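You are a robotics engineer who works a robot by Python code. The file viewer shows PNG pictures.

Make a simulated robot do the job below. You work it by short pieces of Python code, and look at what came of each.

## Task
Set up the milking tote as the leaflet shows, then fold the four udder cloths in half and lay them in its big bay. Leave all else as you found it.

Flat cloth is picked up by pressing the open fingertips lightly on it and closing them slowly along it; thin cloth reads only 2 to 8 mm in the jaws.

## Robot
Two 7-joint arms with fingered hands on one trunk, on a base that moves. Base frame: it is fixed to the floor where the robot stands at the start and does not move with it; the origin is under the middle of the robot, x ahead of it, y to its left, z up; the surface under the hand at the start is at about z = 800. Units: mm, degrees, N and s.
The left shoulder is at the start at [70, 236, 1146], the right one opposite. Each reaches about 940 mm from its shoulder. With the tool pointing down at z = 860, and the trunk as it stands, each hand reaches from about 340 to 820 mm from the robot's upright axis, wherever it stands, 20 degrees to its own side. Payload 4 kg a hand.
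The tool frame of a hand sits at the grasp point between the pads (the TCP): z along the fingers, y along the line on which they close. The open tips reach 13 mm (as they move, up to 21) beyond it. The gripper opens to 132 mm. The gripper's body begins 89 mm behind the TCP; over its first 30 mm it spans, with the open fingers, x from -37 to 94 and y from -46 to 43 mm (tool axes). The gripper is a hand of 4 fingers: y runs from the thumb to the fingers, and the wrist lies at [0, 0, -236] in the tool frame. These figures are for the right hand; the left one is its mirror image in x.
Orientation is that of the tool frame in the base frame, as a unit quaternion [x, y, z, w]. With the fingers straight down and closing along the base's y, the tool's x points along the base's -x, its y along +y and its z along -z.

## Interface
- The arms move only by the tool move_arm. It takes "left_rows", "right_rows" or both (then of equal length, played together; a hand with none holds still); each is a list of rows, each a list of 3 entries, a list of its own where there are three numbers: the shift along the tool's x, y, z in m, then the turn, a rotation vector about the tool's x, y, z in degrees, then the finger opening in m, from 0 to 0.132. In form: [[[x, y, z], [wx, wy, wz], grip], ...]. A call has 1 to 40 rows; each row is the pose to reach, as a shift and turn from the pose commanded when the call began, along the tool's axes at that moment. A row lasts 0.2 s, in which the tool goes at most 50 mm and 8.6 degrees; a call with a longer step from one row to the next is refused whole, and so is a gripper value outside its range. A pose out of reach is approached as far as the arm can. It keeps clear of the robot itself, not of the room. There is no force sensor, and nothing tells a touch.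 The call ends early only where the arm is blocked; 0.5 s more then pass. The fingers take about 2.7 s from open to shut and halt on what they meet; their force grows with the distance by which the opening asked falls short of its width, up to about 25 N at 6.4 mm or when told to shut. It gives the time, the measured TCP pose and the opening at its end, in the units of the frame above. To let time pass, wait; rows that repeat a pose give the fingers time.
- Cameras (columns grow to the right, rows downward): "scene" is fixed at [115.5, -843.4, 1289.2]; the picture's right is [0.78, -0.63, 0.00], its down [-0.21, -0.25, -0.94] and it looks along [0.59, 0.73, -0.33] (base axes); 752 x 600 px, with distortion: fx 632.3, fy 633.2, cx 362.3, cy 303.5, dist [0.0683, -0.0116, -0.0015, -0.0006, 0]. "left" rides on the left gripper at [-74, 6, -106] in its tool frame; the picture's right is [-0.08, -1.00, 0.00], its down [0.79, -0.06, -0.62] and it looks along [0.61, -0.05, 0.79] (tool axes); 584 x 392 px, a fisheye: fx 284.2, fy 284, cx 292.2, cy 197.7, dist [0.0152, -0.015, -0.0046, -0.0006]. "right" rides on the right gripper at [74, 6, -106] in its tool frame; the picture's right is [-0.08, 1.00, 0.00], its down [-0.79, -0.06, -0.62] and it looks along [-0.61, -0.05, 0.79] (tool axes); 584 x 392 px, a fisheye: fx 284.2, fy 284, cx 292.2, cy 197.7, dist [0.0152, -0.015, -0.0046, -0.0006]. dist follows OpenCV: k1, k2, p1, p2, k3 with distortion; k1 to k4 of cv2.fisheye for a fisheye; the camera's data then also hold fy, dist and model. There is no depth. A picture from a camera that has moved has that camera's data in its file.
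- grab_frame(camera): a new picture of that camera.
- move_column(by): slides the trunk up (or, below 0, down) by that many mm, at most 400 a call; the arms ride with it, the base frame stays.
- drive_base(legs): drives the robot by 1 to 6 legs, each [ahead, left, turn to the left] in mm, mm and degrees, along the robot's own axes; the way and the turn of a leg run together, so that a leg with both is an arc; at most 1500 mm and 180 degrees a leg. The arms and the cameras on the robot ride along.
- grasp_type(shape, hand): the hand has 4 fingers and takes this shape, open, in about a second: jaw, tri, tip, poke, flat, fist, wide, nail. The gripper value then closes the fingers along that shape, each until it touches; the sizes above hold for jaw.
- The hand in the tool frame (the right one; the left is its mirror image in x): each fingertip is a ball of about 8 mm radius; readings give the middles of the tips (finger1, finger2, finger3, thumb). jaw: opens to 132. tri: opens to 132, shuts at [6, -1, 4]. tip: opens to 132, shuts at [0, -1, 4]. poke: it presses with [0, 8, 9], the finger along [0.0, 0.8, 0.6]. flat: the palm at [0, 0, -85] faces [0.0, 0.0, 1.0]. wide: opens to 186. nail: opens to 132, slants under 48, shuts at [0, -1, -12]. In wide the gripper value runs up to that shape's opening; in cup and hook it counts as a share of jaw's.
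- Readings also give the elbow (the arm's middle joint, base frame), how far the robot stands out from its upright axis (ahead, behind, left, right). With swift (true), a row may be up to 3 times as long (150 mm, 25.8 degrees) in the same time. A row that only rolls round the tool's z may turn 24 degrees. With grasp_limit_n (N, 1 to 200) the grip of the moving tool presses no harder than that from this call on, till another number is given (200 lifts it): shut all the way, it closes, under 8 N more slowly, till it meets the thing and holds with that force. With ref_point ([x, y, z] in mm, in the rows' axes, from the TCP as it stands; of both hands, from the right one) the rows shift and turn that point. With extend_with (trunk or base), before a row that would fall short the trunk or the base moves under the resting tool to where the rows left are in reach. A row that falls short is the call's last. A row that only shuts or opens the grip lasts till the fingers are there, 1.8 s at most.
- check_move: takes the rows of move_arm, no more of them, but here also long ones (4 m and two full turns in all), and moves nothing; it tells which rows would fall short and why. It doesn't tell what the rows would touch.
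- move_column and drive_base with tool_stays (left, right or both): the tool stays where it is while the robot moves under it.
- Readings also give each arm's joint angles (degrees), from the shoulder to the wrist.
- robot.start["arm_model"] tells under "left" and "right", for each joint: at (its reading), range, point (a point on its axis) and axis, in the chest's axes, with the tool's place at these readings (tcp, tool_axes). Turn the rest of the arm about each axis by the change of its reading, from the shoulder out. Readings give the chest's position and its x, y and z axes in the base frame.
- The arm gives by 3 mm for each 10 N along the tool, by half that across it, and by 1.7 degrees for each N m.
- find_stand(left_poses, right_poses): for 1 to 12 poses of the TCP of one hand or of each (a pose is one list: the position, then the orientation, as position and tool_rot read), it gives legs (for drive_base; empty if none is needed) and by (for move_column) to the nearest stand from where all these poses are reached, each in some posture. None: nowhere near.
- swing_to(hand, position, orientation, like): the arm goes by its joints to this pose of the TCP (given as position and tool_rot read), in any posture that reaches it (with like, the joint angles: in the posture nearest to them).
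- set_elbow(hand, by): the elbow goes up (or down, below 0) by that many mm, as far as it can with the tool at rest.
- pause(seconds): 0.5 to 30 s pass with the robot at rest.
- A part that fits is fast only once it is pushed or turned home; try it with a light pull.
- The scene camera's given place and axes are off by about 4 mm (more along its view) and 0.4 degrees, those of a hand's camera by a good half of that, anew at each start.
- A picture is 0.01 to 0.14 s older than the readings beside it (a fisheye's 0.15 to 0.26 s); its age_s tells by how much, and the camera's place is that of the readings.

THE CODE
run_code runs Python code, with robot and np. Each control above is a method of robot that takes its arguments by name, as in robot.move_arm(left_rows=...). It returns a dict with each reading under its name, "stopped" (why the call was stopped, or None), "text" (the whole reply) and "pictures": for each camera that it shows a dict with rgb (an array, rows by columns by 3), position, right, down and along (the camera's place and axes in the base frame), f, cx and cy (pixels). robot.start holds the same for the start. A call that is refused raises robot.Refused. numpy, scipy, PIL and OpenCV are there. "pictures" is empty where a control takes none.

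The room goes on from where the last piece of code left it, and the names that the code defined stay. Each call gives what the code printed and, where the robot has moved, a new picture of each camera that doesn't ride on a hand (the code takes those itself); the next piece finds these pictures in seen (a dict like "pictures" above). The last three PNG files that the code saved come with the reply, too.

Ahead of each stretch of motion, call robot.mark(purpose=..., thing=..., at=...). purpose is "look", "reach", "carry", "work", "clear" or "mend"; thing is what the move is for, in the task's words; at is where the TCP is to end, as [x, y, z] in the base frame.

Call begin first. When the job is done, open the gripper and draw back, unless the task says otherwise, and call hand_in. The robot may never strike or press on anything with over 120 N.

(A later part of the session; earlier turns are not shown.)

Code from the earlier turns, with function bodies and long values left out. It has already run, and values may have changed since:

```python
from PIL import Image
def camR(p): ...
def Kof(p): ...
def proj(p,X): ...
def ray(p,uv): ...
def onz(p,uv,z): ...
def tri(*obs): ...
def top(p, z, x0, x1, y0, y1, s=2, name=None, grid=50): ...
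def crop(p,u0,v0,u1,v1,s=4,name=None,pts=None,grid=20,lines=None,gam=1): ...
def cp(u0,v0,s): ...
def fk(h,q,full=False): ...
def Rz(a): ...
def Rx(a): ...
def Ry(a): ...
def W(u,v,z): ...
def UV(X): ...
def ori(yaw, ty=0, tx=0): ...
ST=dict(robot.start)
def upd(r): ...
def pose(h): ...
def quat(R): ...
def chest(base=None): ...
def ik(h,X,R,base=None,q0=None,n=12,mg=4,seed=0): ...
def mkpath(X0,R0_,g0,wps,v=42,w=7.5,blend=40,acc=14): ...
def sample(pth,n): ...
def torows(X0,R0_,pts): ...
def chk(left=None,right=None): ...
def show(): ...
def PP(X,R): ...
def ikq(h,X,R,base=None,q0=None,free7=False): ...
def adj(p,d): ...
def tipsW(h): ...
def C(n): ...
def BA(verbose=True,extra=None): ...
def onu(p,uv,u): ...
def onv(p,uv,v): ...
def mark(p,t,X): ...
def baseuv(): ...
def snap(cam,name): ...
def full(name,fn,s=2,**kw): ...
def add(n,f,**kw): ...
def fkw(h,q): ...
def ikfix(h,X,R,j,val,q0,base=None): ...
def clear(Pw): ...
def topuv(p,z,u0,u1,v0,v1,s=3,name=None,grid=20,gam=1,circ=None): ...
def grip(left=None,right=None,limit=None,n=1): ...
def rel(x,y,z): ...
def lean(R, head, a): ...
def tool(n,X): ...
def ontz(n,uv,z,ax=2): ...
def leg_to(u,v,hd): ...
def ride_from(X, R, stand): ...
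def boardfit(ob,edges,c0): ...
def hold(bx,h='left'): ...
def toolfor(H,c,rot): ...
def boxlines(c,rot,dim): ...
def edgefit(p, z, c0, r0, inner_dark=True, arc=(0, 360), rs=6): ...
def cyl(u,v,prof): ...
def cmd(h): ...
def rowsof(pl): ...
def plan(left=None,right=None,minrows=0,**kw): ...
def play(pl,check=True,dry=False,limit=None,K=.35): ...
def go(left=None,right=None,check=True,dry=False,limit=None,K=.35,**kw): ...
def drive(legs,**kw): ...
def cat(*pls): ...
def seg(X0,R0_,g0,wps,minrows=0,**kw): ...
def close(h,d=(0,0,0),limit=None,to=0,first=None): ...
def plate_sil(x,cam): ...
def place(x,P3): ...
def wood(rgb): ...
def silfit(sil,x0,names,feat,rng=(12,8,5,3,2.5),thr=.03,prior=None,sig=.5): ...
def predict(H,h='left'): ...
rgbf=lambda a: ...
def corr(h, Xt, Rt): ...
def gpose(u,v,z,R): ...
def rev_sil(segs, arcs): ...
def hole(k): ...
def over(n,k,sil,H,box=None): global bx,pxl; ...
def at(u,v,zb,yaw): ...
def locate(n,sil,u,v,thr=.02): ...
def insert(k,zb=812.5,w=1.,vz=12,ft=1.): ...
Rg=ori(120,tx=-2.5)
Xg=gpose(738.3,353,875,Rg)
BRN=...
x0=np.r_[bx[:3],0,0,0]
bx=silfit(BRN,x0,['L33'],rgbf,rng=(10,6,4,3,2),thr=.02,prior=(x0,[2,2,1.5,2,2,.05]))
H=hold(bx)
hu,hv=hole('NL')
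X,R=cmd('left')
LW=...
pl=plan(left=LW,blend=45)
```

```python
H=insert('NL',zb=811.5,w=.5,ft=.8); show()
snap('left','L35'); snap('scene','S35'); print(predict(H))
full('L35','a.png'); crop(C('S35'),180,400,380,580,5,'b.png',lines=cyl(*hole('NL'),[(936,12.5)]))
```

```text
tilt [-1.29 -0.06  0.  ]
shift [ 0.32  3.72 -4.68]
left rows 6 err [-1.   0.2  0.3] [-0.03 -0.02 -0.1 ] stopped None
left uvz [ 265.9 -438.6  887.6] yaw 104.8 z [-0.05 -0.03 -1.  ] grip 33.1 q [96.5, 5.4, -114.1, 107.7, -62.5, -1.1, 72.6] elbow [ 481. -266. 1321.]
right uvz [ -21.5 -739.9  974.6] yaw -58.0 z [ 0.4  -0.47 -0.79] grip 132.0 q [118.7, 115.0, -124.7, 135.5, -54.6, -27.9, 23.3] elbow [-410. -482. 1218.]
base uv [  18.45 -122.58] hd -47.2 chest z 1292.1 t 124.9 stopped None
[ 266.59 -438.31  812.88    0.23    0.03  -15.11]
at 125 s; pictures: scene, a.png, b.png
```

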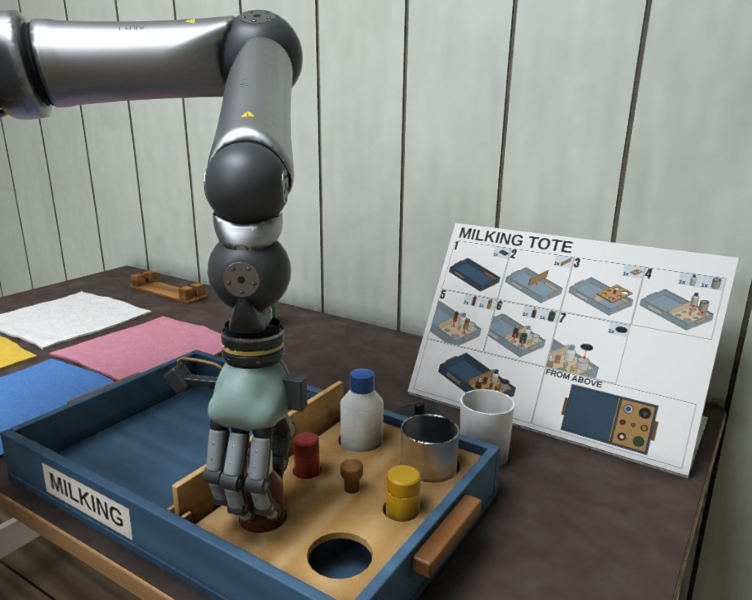

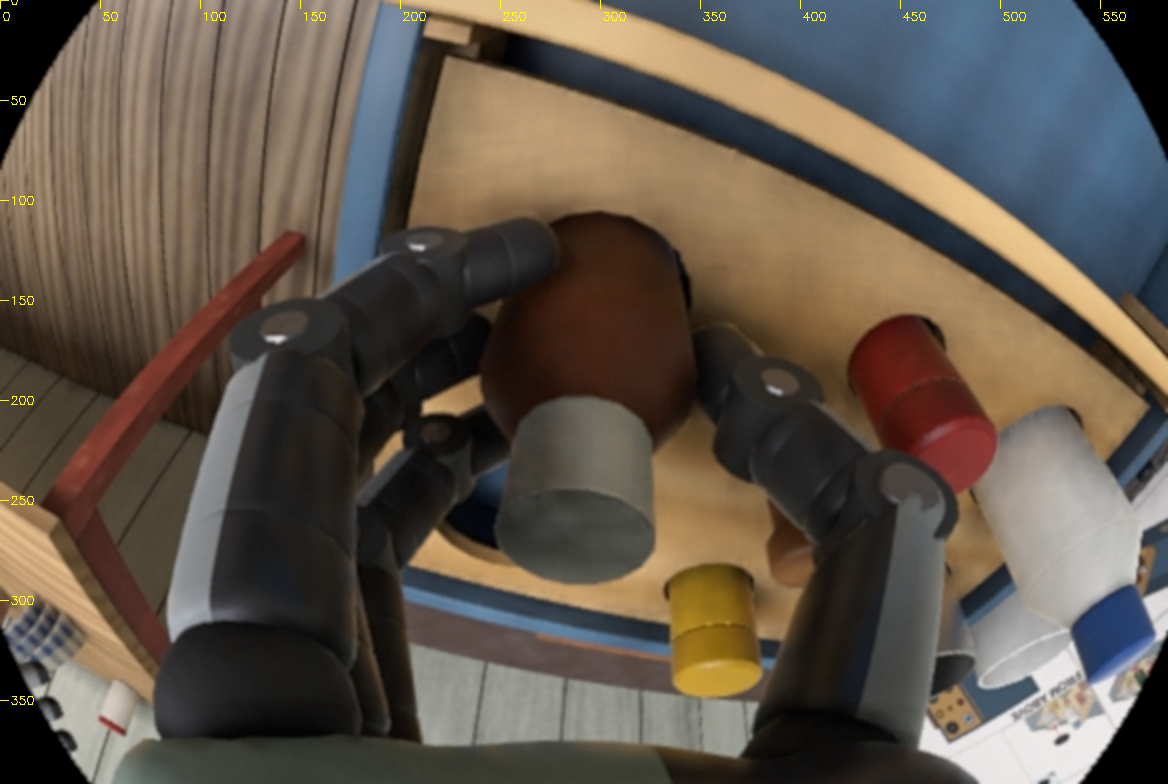

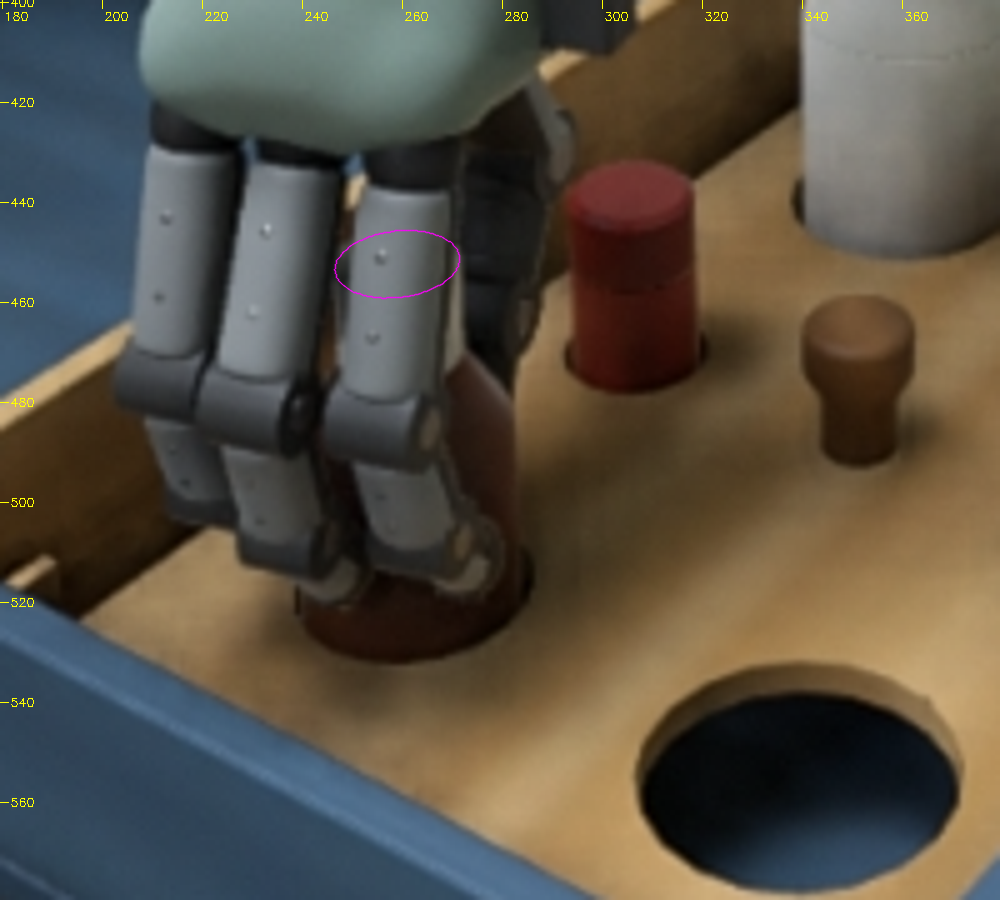

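```python
X,R=cmd('left')
Rg=ori(125,tx=-2); Xg=gpose(781.5,46.8,873,Rg)
LW=[(X+[0,0,78],R,62,25),(W(350,-330,962),R,70),(W(600,-140,935),Rg,82),(Xg+W(-8,-8,50),Rg,86,30),(Xg,Rg,84,15)]
if go(left=LW,dry=True):
    mark('clear','brown bottle',X+[0,0,78])
    play({'left':[(X-[0,0,.5],R,42),(X+[0,0,1],R,52),(X+[0,0,3],R,62)]},check=False,K=0)
    mark('reach','green jar',Xg)
    go(left=LW); show()
    snap('left','L36'); snap('scene','S36'); print(UV(tipsW('left')))
    GRN=rev_sil([(3,80,29.5)],[(1,29.3,'near'),(82.5,29.3,'far')])
    bx,d=locate('L36',GRN,781.5,46.8)
```

```text
rows 28 every row is in reach
left fingertips at the last pose, as now bent (base frame): [[708.0, 271.0, 871.0], [718.0, 246.0, 872.0], [744.0, 241.0, 871.0], [754.0, 292.0, 872.0]]
left rows 3 err [-0.9  0.1 -0.3] [-0.03 -0.02 -0.1 ] stopped None
left rows 28 err [ 0.1 -0.6  0.2] [-0.07 -0.2  -0.24] stopped None
left uvz [781.3  46.  876.9] yaw 124.8 z [-0.03 -0.02 -1.  ] grip 84.2 q [101.2, 81.4, -125.5, 70.2, -68.0, 11.5, -18.0] elbow [ 543.  159. 1291.]
right uvz [ -20.6 -740.1  975.8] yaw -58.0 z [ 0.39 -0.47 -0.79] grip 132.0 q [118.7, 114.9, -125.1, 135.1, -54.1, -27.9, 22.8] elbow [-411. -483. 1218.]
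base uv [  18.45 -122.58] hd -47.2 chest z 1294.4 t 133.5 stopped None
[[726.27  36.65 873.19]
 [739.79  17.18 873.36]
 [753.13  -1.19 873.01]
 [823.55  75.79 872.5 ]]
fit [782.06  47.91 802.65  -0.3   -0.01  -0.  ] sd [0.09 0.13 0.18 0.13 0.05 0.05] n [82] med px 0.22
off [0.39 1.42]
at 133 s; pictures: scene, a.png
```

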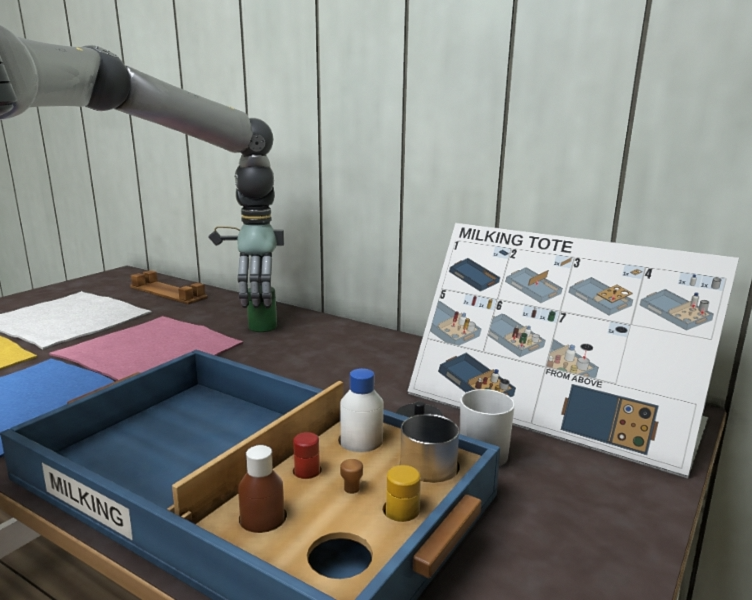

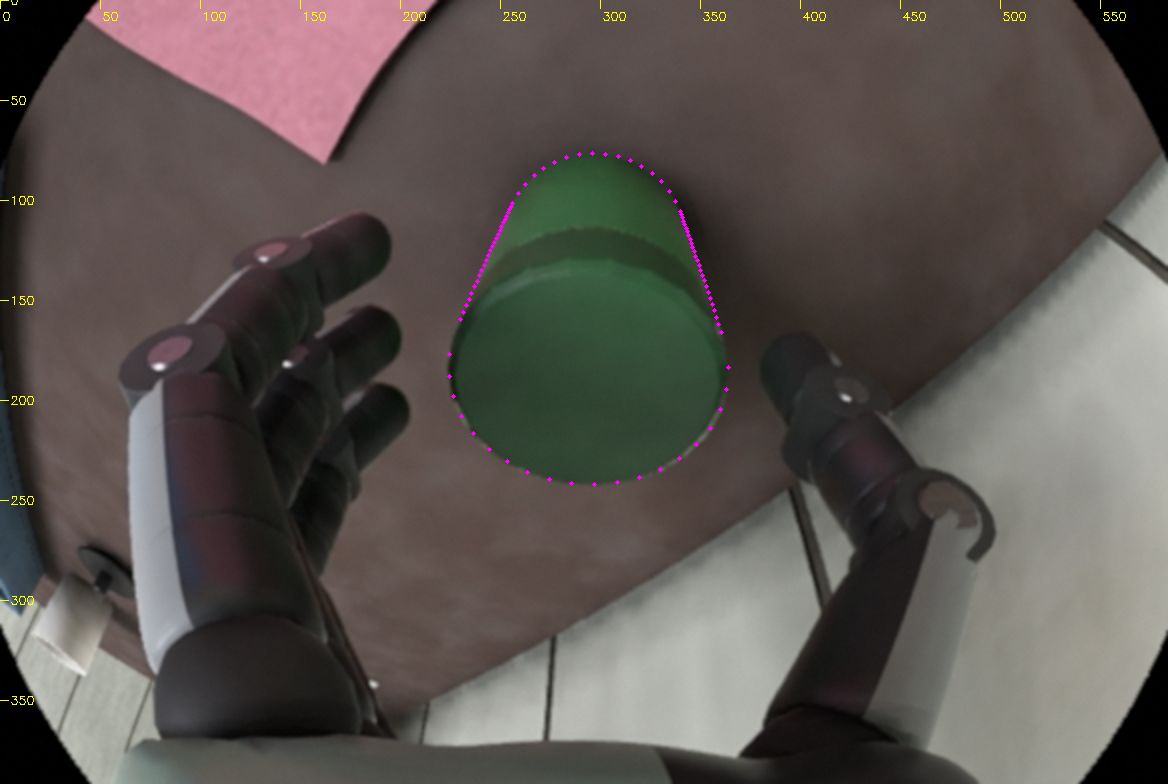

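```python
close('left',(1,.6,0),limit=16); print(ST['left_grip_width'],ST['left_fingertips'])
snap('left','L37'); x0=np.r_[bx[:3],0,0,0]
bx=silfit(GRN,x0,['L37'],rgbf,rng=(10,6,4,3,2),thr=.02,prior=(x0,[2,2,1.5,2,2,.05])); bx[3:5]*=.5
H=hold(bx); hu,hv=hole('NR'); X,R=cmd('left')
LW=[(X+W(-4,-4,25),R,0,25),at(650,-130,842,0)+(0,),at(585,-245,897,0)+(0,),at(368,-335,924,-5)+(0,),at(348,-505,924,-5)+(0,),at(hu+3,hv,912,-5)+(0,30),at(hu,hv,892,-5)+(0,20),at(hu,hv,869,-5)+(0,15)]
pl=plan(left=LW,blend=40)
print(np.array([UV(X+R@H[0]) for X,R,g in pl['left']]).round(0).tolist())
if 44<ST['left_grip_width']<62 and play(pl,dry=True):
    mark('carry','green jar',at(hu,hv,812,-5)[0])
    play(pl); show(); print(ST['left_grip_width'],ST['left_fingertips'])
    over('38','NR',GRN,H)
```

```text
left rows 3 err [ 0.5 -0.  -0.2] [-0.05 -0.13 -0.16] stopped None
52.3 [[-23.3, 25.5, 6.8], [-0.3, 35.7, 5.4], [22.9, 27.3, 5.4], [-0.2, -41.2, 3.8]]
fit [781.47  46.7  803.06  -0.52   0.21  -0.  ] sd [0.12 0.12 0.19 0.16 0.14 0.05] n [75] med px 0.24
[[779.0, 45.0, 812.0], [773.0, 37.0, 826.0], [755.0, 13.0, 831.0], [731.0, -20.0, 833.0], [706.0, -53.0, 836.0], [682.0, -86.0, 838.0], [658.0, -119.0, 841.0], [638.0, -152.0, 852.0], [619.0, -184.0, 868.0], [601.0, -217.0, 884.0], [578.0, -246.0, 897.0], [542.0, -263.0, 902.0], [504.0, -279.0, 907.0], [467.0, -294.0, 912.0], [429.0, -310.0, 916.0], [392.0, -325.0, 921.0], [366.0, -350.0, 924.0], [361.0, -391.0, 924.0], [357.0, -431.0, 924.0], [352.0, -472.0, 924.0], [343.0, -503.0, 923.0], [320.0, -517.0, 920.0], [294.0, -529.0, 915.0], [275.0, -537.0, 907.0], [270.0, -539.0, 892.0], [269.0, -539.0, 878.0], [269.0, -539.0, 869.0]]
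rows 27 every row is in reach
left fingertips at the last pose, as now bent (base frame): [[379.0, -443.0, 937.0], [389.0, -466.0, 938.0], [411.0, -475.0, 937.0], [442.0, -410.0, 937.0]]
left rows 27 err [ 0.4 -1.7  0.2] [-0.06  0.03  0.21] stopped None
left uvz [ 270.6 -540.7  942.7] yaw 120.0 z [-0.03 -0.02 -1.  ] grip 48.2 q [100.3, -5.3, -110.1, 84.9, -68.0, 12.2, 77.9] elbow [ 429. -303. 1343.]
right uvz [ -21.3 -741.5  974.3] yaw -58.0 z [ 0.39 -0.47 -0.79] grip 132.0 q [118.6, 115.0, -125.1, 135.4, -54.1, -28.2, 22.9] elbow [-411. -484. 1219.]
base uv [  18.42 -122.68] hd -47.2 chest z 1295.1 t 141.9 stopped None
48.2 [[-23.8, 24.1, 4.0], [0.0, 33.9, 5.4], [22.9, 25.6, 5.3], [0.3, -37.7, 3.8]]
pred [ 269.45 -540.63  869.16   -0.07    0.02   -4.79]
fit [ 270.12 -540.85  869.45   -0.2     0.87   -4.79] sd [0.16 0.19 0.17 0.22 0.16 0.05] n [69, 74] med px 0.28
fit [ 361.47 -486.39  859.39    0.33    0.01    0.95] sd [0.12 0.11 0.21 0.18 0.08 0.06] n [102] med px 0.25
hole 269.06236164175857 -538.799959171264 miss 1.0622920620190257 -2.050759022421744
at 142 s; pictures: scene, a.png, b.png
```

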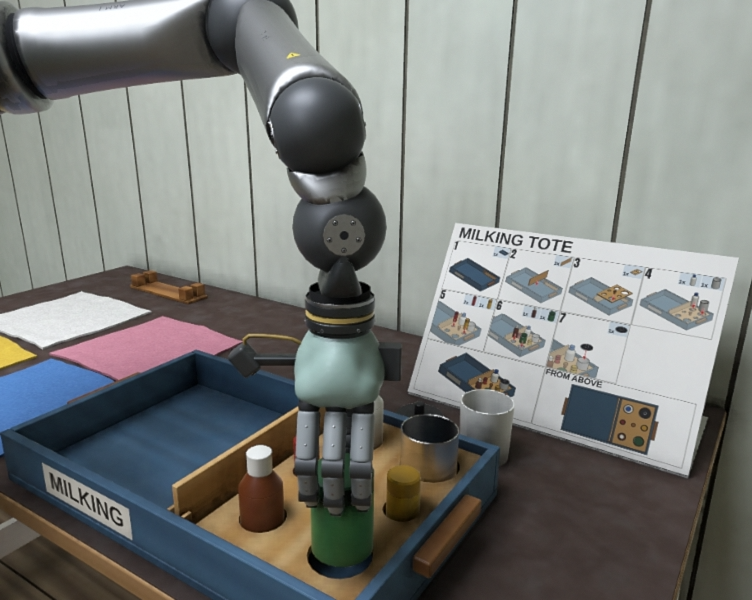

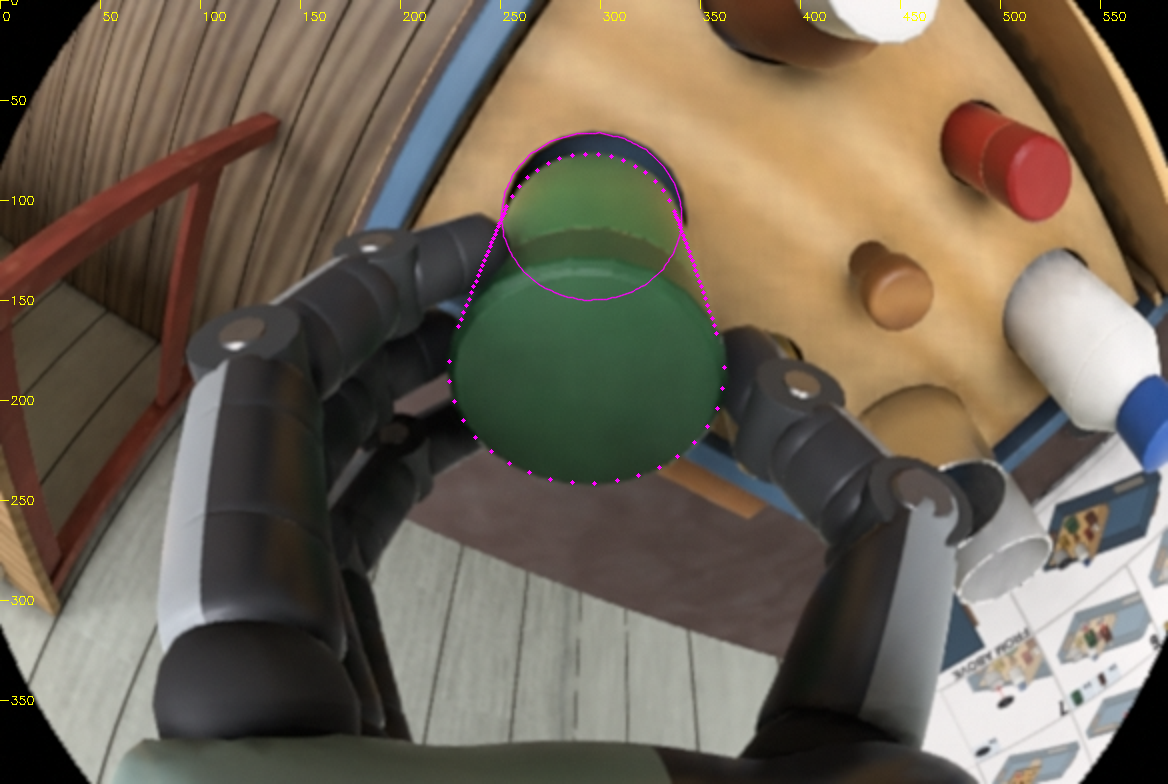

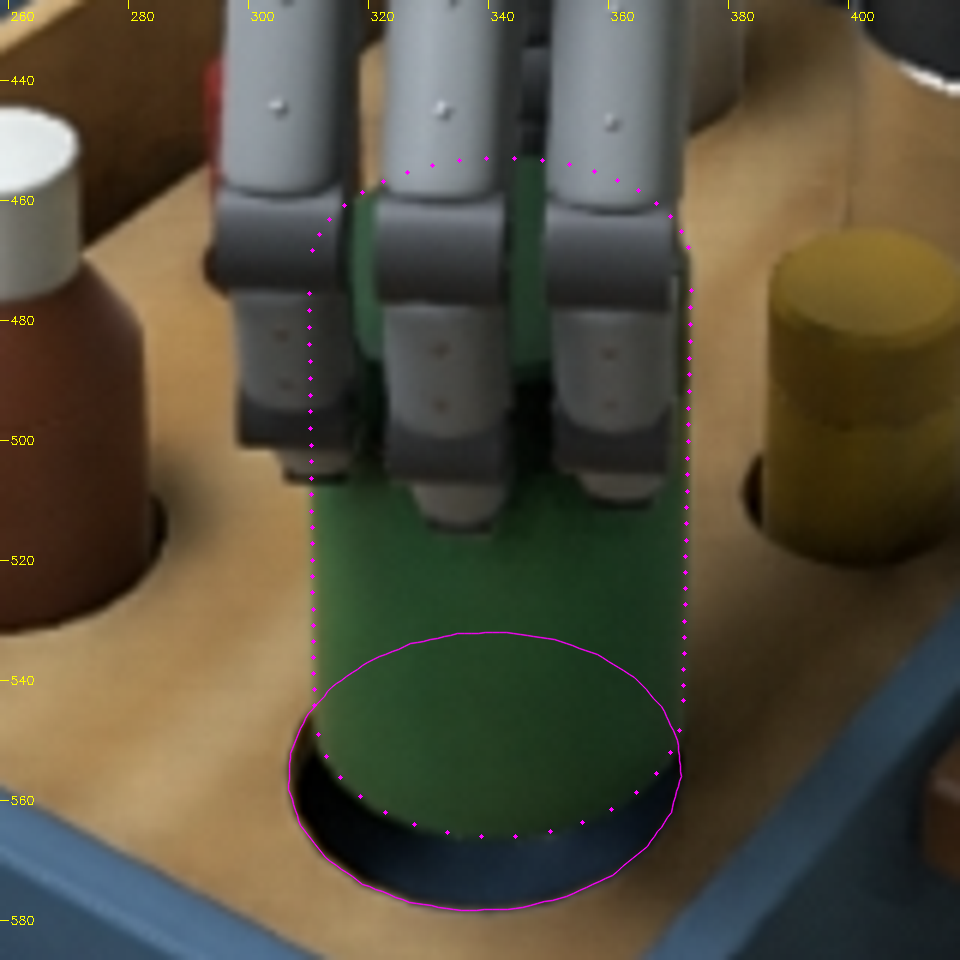

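```python
H=insert('NR',zb=812,w=.4,ft=.6); show()
snap('left','L39'); snap('scene','S39'); print(predict(H))
full('L39','a.png'); crop(C('S39'),240,420,440,600,5,'b.png',lines=cyl(*hole('NR'),[(895.5,29.5)]))
Ls=cyl(628.2,-424.2,[(812,36),(812,7),(830,7)])
ims=[]
for n in ['S0','L22','L23','R3','L7','L16']:
    c=proj(C(n),W(628,-424,815)).astype(int); ims.append(crop(C(n),c[0]-40,c[1]-40,c[0]+40,c[1]+40,6,lines=Ls if n in('S0','L22','L7') else None,gam=.55,grid=0))
Image.fromarray(np.vstack([np.hstack(ims[:3]),np.hstack(ims[3:])])).save('c.png')
```

```text
tilt [ 0.16 -0.88  0.  ]
shift [-1.24  2.28 -7.95]
left rows 7 err [1.2 0.7 2.3] [-0.01  0.15  0.24] stopped None
left uvz [ 270.3 -536.6  887.4] yaw 120.1 z [-0.02 -0.01 -1.  ] grip 48.4 q [95.4, -7.3, -114.9, 81.9, -63.9, 8.9, 77.2] elbow [ 417. -313. 1314.]
right uvz [ -21.3 -740.8  975.7] yaw -58.0 z [ 0.39 -0.47 -0.79] grip 132.0 q [118.6, 115.0, -125.0, 135.4, -54.2, -28.2, 23.0] elbow [-411. -484. 1219.]
base uv [  18.45 -122.58] hd -47.2 chest z 1294.4 t 143.7 stopped None
[ 270.3  -536.52  814.15   -0.06    0.48   -4.68]
at 144 s; pictures: scene, a.png, b.png, c.png
```

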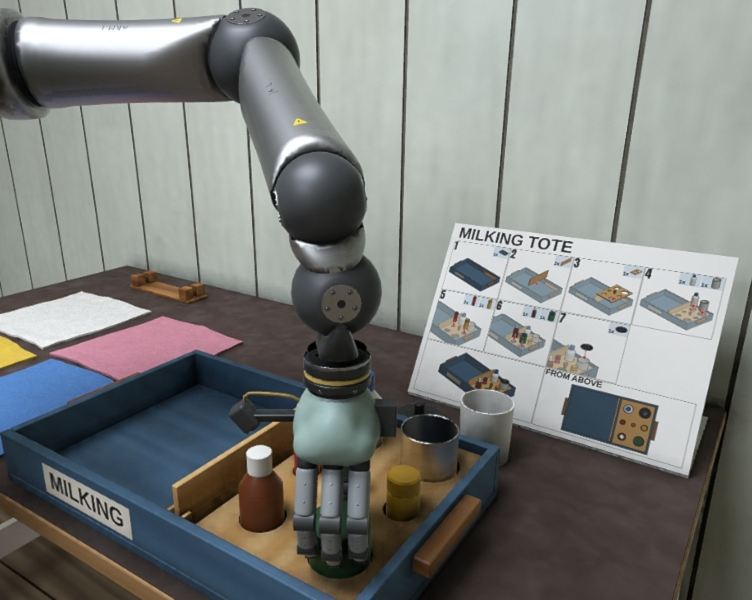

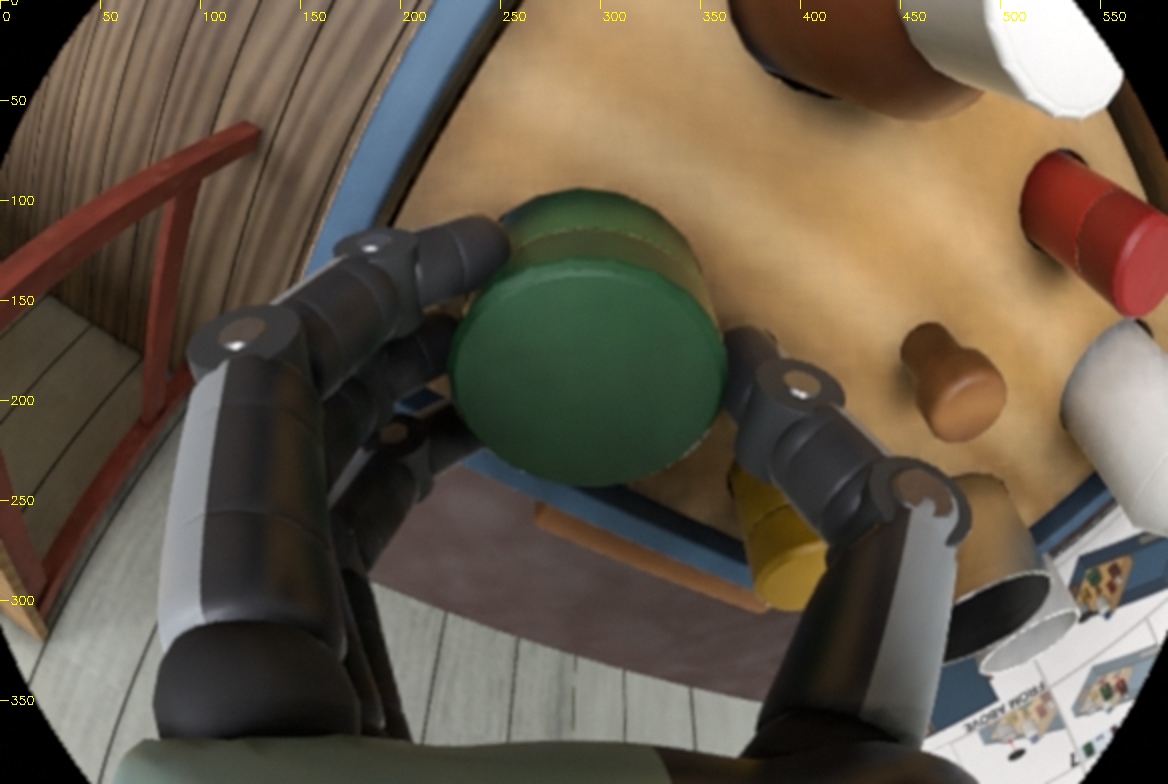

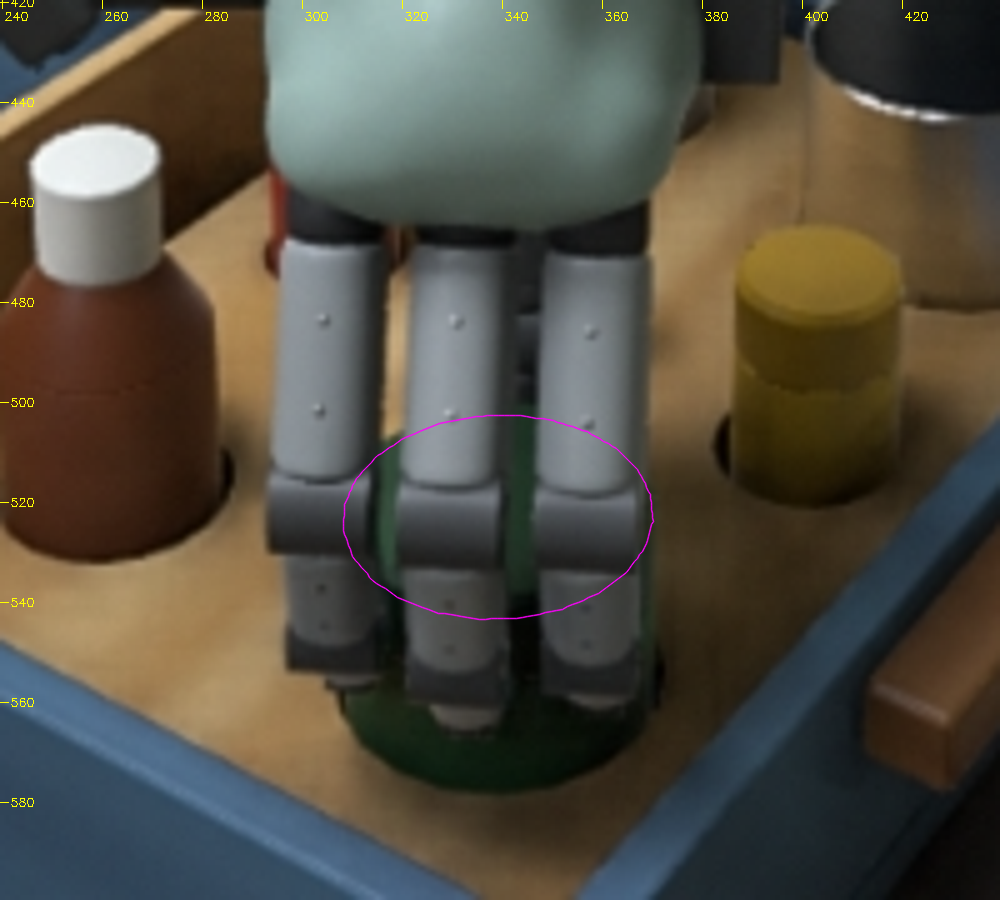

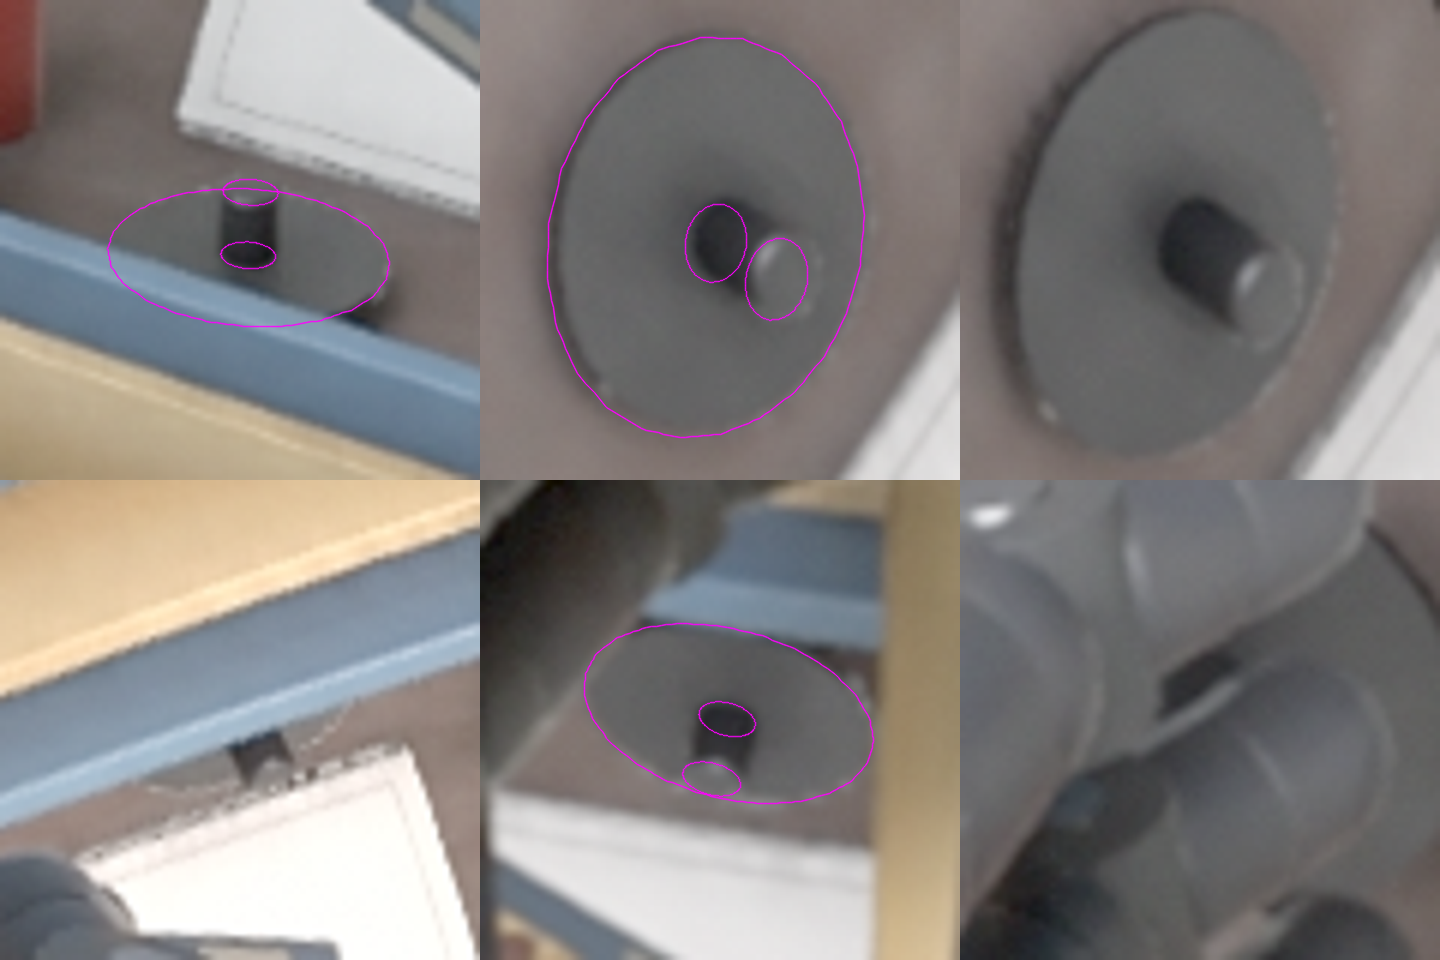

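```python
X,R=cmd('left')
Rg=ori(178,tx=-5); Xg=W(628.3,-424.2,824.5)-Rg@np.array([0,-.5,3.3])
LW=[(X+[0,0,50],R,78,25),(W(400,-560,965),ori(145),60),(W(545,-500,960),Rg,44),(Xg+W(-8,-4,80),Rg,36,30),(Xg,Rg,34,18)]
pl=plan(left=LW); print(np.array([UV(X_) for X_,R_,g in pl['left']]).round(0).tolist())
if play(pl,dry=True):
    mark('clear','green jar',X+[0,0,50])
    play({'left':[(X-[0,0,.5],R,58),(X+[0,0,1],R,68),(X+[0,0,3],R,78)]},check=False,K=0)
    mark('reach','lid',Xg)
    go(left=LW); show()
    snap('left','L40'); snap('scene','S40'); print(UV(tipsW('left')))
    LID=rev_sil([(12,27,7.2)],[(10.5,36,'far'),(7.5,36,'near'),(28.5,7,'far'),(10.5,7.2,'near')])
    bx,d=locate('L40',LID,628.3,-424.2,thr=.008)
    full('L40','b.png',gam=.6)
```

```text
[[269.0, -537.0, 894.0], [269.0, -537.0, 916.0], [277.0, -539.0, 935.0], [308.0, -544.0, 944.0], [347.0, -551.0, 953.0], [386.0, -557.0, 962.0], [420.0, -552.0, 964.0], [453.0, -538.0, 963.0], [485.0, -525.0, 962.0], [518.0, -511.0, 961.0], [545.0, -498.0, 958.0], [565.0, -481.0, 946.0], [585.0, -462.0, 933.0], [604.0, -444.0, 919.0], [618.0, -431.0, 905.0], [622.0, -428.0, 890.0], [624.0, -427.0, 872.0], [626.0, -426.0, 854.0], [627.0, -425.0, 837.0], [628.0, -424.0, 828.0]]
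rows 20 every row is in reach
left fingertips at the last pose, as now bent (base frame): [[707.0, -257.0, 824.0], [732.0, -260.0, 825.0], [752.0, -247.0, 824.0], [714.0, -191.0, 821.0]]
left rows 3 err [ 1.  -0.1  1. ] [0.22 0.26 0.14] stopped None
left rows 20 err [ 0.5  0.3 -1.1] [ 0.02 -0.06  0.01] stopped None
left uvz [ 628.8 -424.1  826.7] yaw 178.0 z [-0.   -0.09 -1.  ] grip 35.7 q [86.9, 29.0, -116.5, 67.6, -57.8, 7.9, 86.9] elbow [ 564. -148. 1263.]
right uvz [ -21.1 -741.2  975.6] yaw -58.0 z [ 0.39 -0.47 -0.79] grip 132.0 q [118.6, 115.3, -125.4, 135.2, -53.6, -28.1, 22.3] elbow [-413. -484. 1222.]
base uv [  18.45 -122.58] hd -47.2 chest z 1296.8 t 150.1 stopped None
[[ 605.59 -448.15  824.12]
 [ 627.83 -450.26  823.76]
 [ 651.24 -450.38  823.72]
 [ 630.18 -397.21  821.44]]
fit [ 627.9  -425.07  803.37    0.      0.01   -0.  ] sd [0.15 0.09 0.27 0.05 0.05 0.05] n [61] med px 0.51
off [-1.1  -1.33]
at 150 s; pictures: scene, a.png, b.png
```

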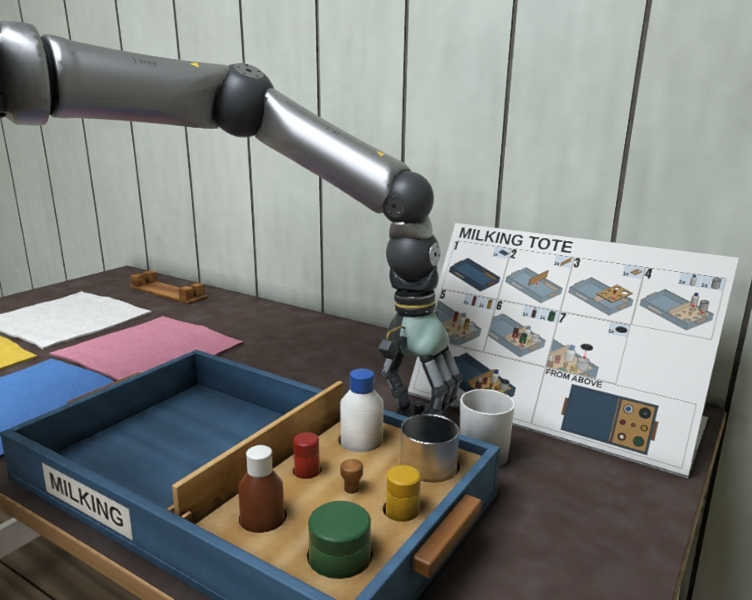

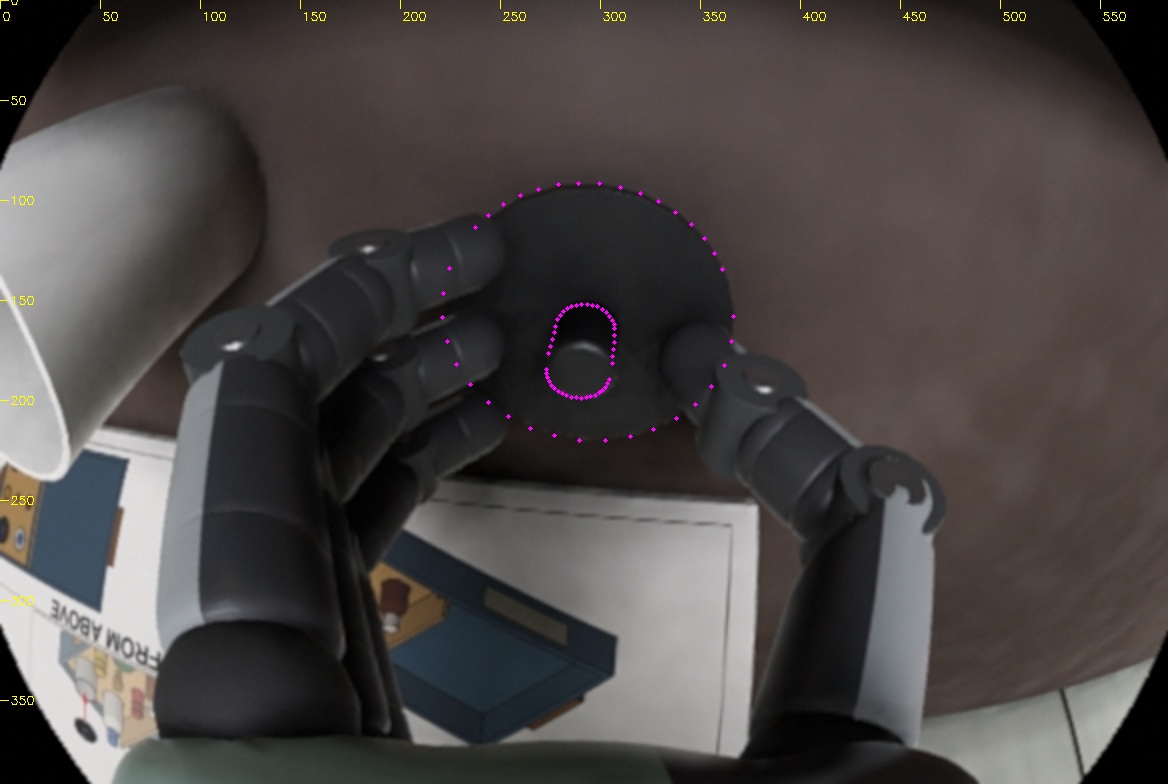

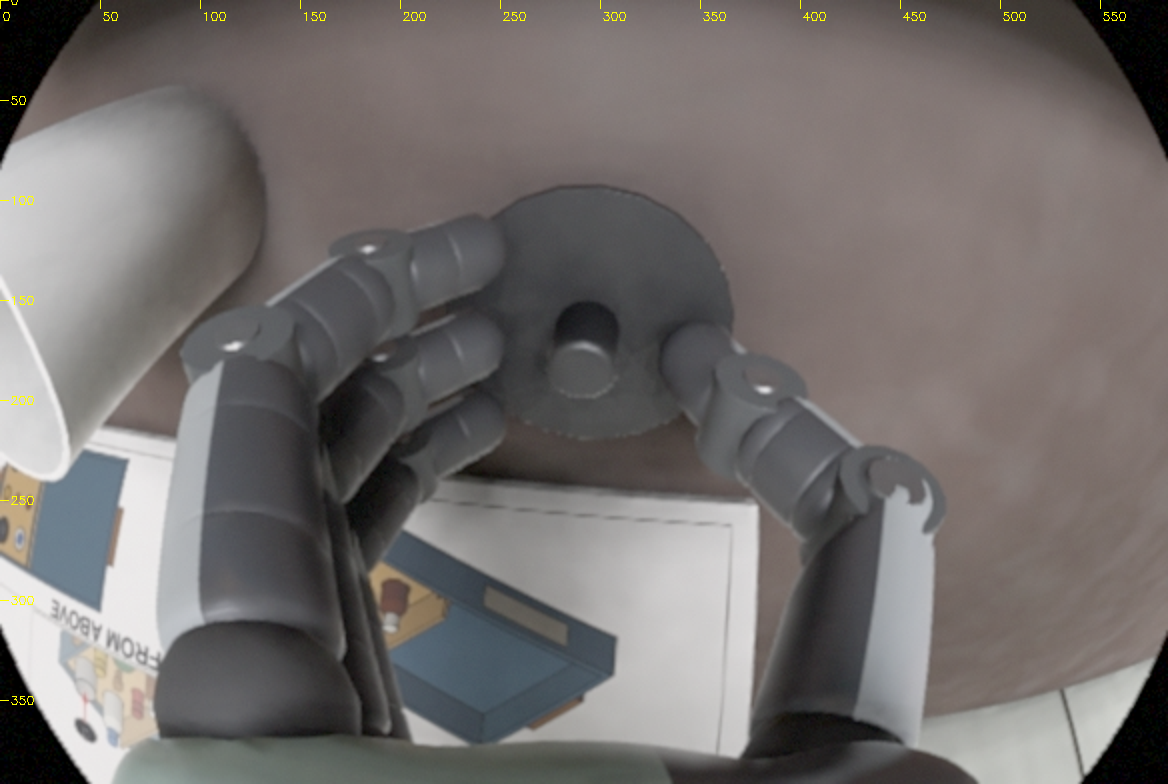

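```python
close('left',(-.3,-1.3,.5),to=8,first=24); print(ST['left_grip_width'],ST['left_fingertips'])
snap('left','L41'); x0=np.r_[bx[:3],0,0,0]
bx=silfit(LID,x0,['L41'],rgbf,rng=(10,6,4,3,2),thr=.008,prior=(x0,[4,4,1.5,2,2,.05])); full('L41','a.png',gam=.6,pts=place(bx,LID(bx,C('L41'))[0]))
a=topuv(C('S40'),907.5,403,503,-586,-486,6,grid=10); b=topuv(C('L26'),907.5,403,503,-586,-486,6,grid=10); c=topuv(C('L30'),907.5,403,503,-586,-486,6,grid=10)
Image.fromarray(np.hstack([a,b,c])).save('b.png')
```

```text
left rows 3 err [-0.5  1.5 -0. ] [ 0.01 -0.04  0.01] stopped None
12.3 [[-23.1, 9.9, 4.2], [-0.3, 15.9, 4.7], [23.0, 9.6, 4.0], [0.2, -13.2, 1.9]]
fit [ 626.67 -429.1   803.73   -0.73    2.59    0.  ] sd [0.23 0.17 0.28 0.57 0.43 0.05] n [63] med px 0.5
at 152 s; pictures: scene, a.png, b.png
```

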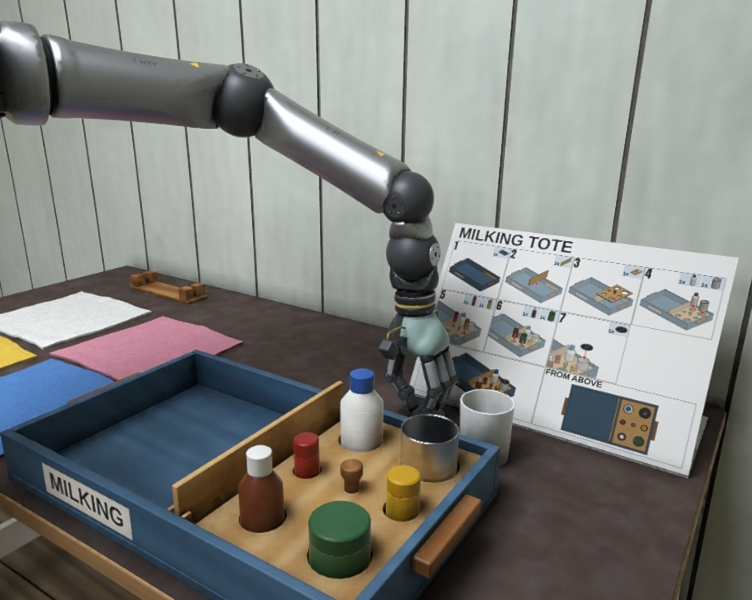

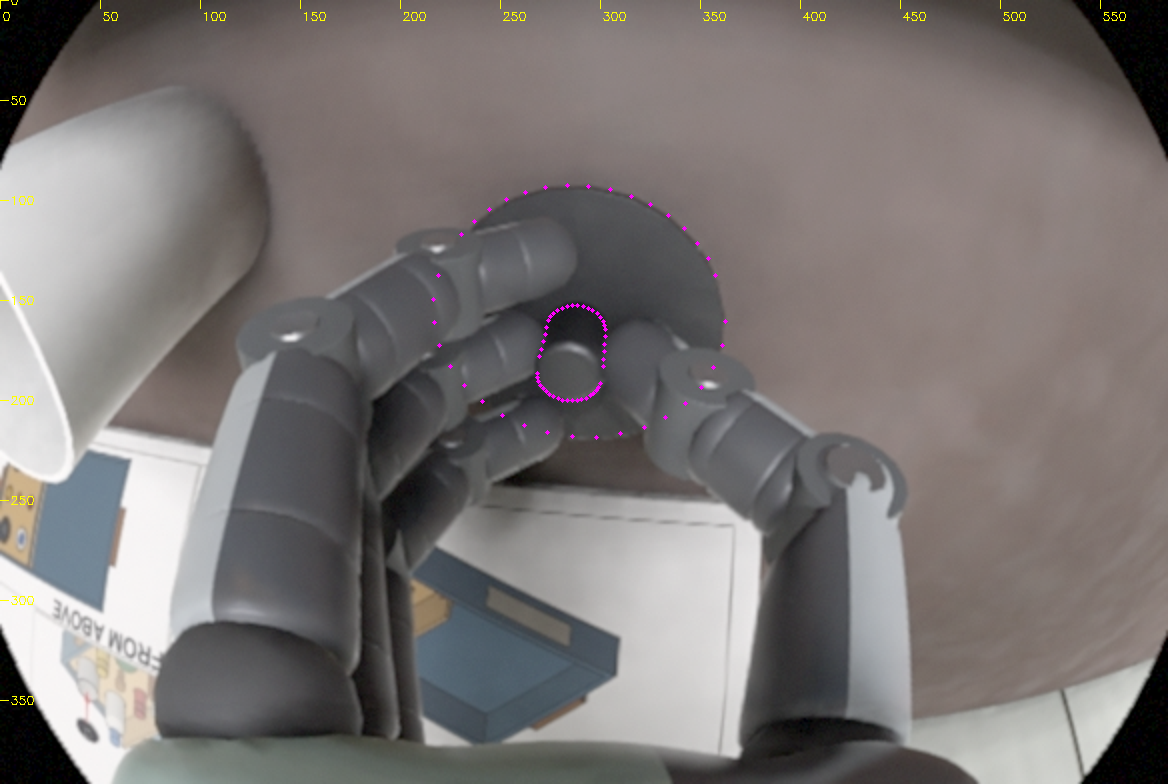

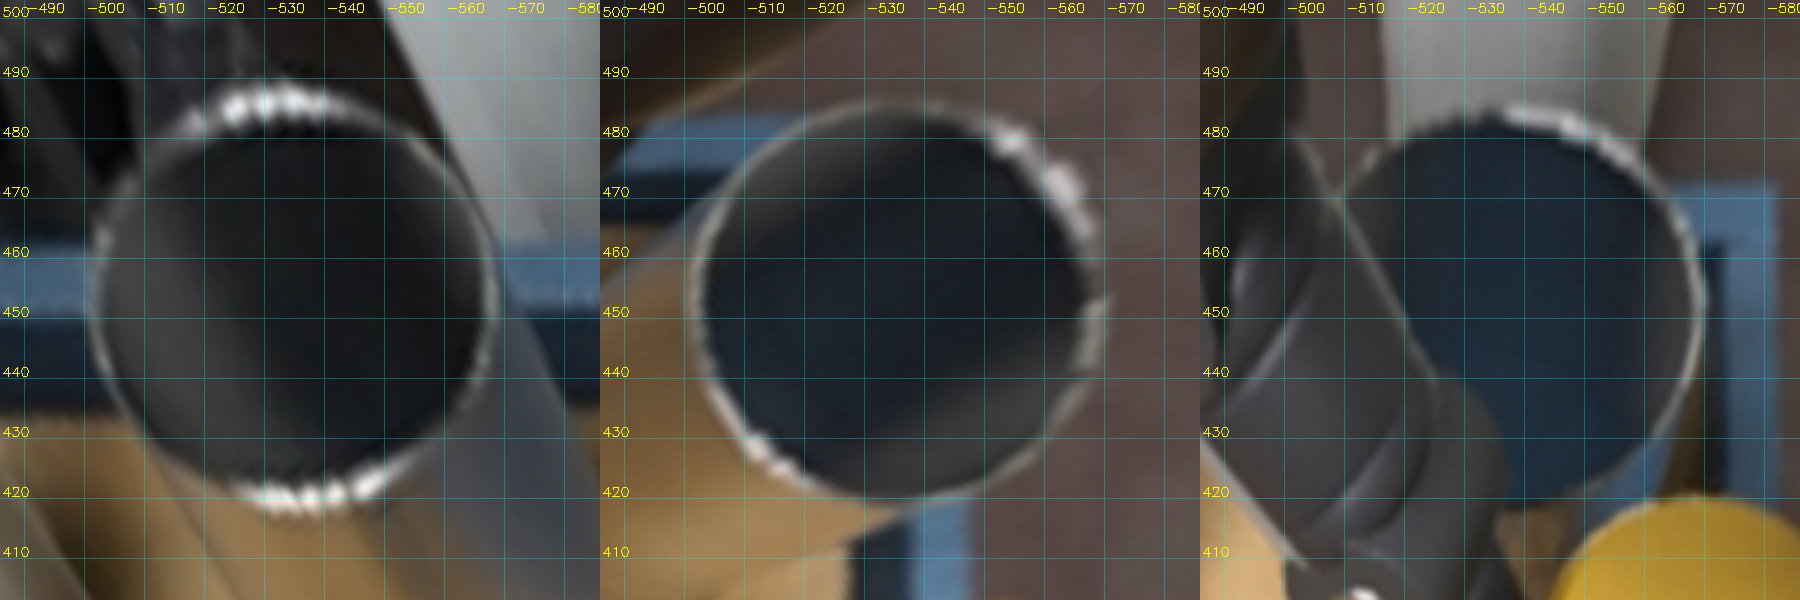

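```python
bx[3:5]=0; bx[0]=627.5; H=hold(bx); X,R=cmd('left'); cu,cv=452.3,-535.3
LW=[(X+W(-4,0,40),R,8,25),at(600,-450,918,0)+(8,30),at(520,-530,930,0)+(8,30),at(cu+2,cv,928,0)+(8,20),at(cu,cv,914,0)+(8,10)]
mark('carry','lid',at(cu,cv,900,0)[0])
go(left=LW,blend=30); show(); print(ST['left_grip_width'],ST['left_fingertips'])
snap('left','L42'); snap('scene','S42'); x0=predict(H); print(x0)
bx=silfit(LID,x0,['L42','S42'],rgbf,rng=(6,4,3,2),thr=.008,prior=(x0,[4,4,2,3,3,.05]))
ring=cyl(cu,cv,[(907.5,33)])
full('L42','a.png',gam=.7,pts=place(bx,LID(bx,C('L42'))[0]),lines=ring)
a=crop(C('S42'),385,370,475,480,9,gam=.6,pts=place(bx,LID(bx,C('S42'))[0]),lines=ring); b=crop(C('S42'),385,370,475,480,9,gam=.6)
Image.fromarray(np.hstack([a,b])).save('b.png')
```

```text
left rows 15 err [-0.3 -0.5  0. ] [ 0. -0.  0.] stopped None
left uvz [ 452.2 -530.8  938.2] yaw 178.0 z [-0.   -0.09 -1.  ] grip 8.6 q [96.0, 13.1, -108.1, 79.0, -70.0, 6.9, 111.9] elbow [ 511. -233. 1322.]
right uvz [ -21.1 -741.3  975.6] yaw -58.0 z [ 0.39 -0.47 -0.79] grip 132.0 q [118.6, 115.1, -124.9, 135.4, -54.3, -28.0, 22.9] elbow [-411. -480. 1218.]
base uv [  18.45 -122.58] hd -47.2 chest z 1295.2 t 155.5 stopped None
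8.6 [[-22.4, 9.4, 3.4], [0.5, 16.8, 5.9], [23.0, 9.6, 4.0], [-0.4, -12.5, 3.0]]
[ 452.   -535.81  914.03   -0.      0.      0.  ]
fit [ 451.3  -534.23  913.39   -2.05    1.68   -0.  ] sd [0.2  0.14 0.22 0.38 0.5  0.05] n [67, 55] med px 0.5
at 155 s; pictures: scene, a.png, b.png
```

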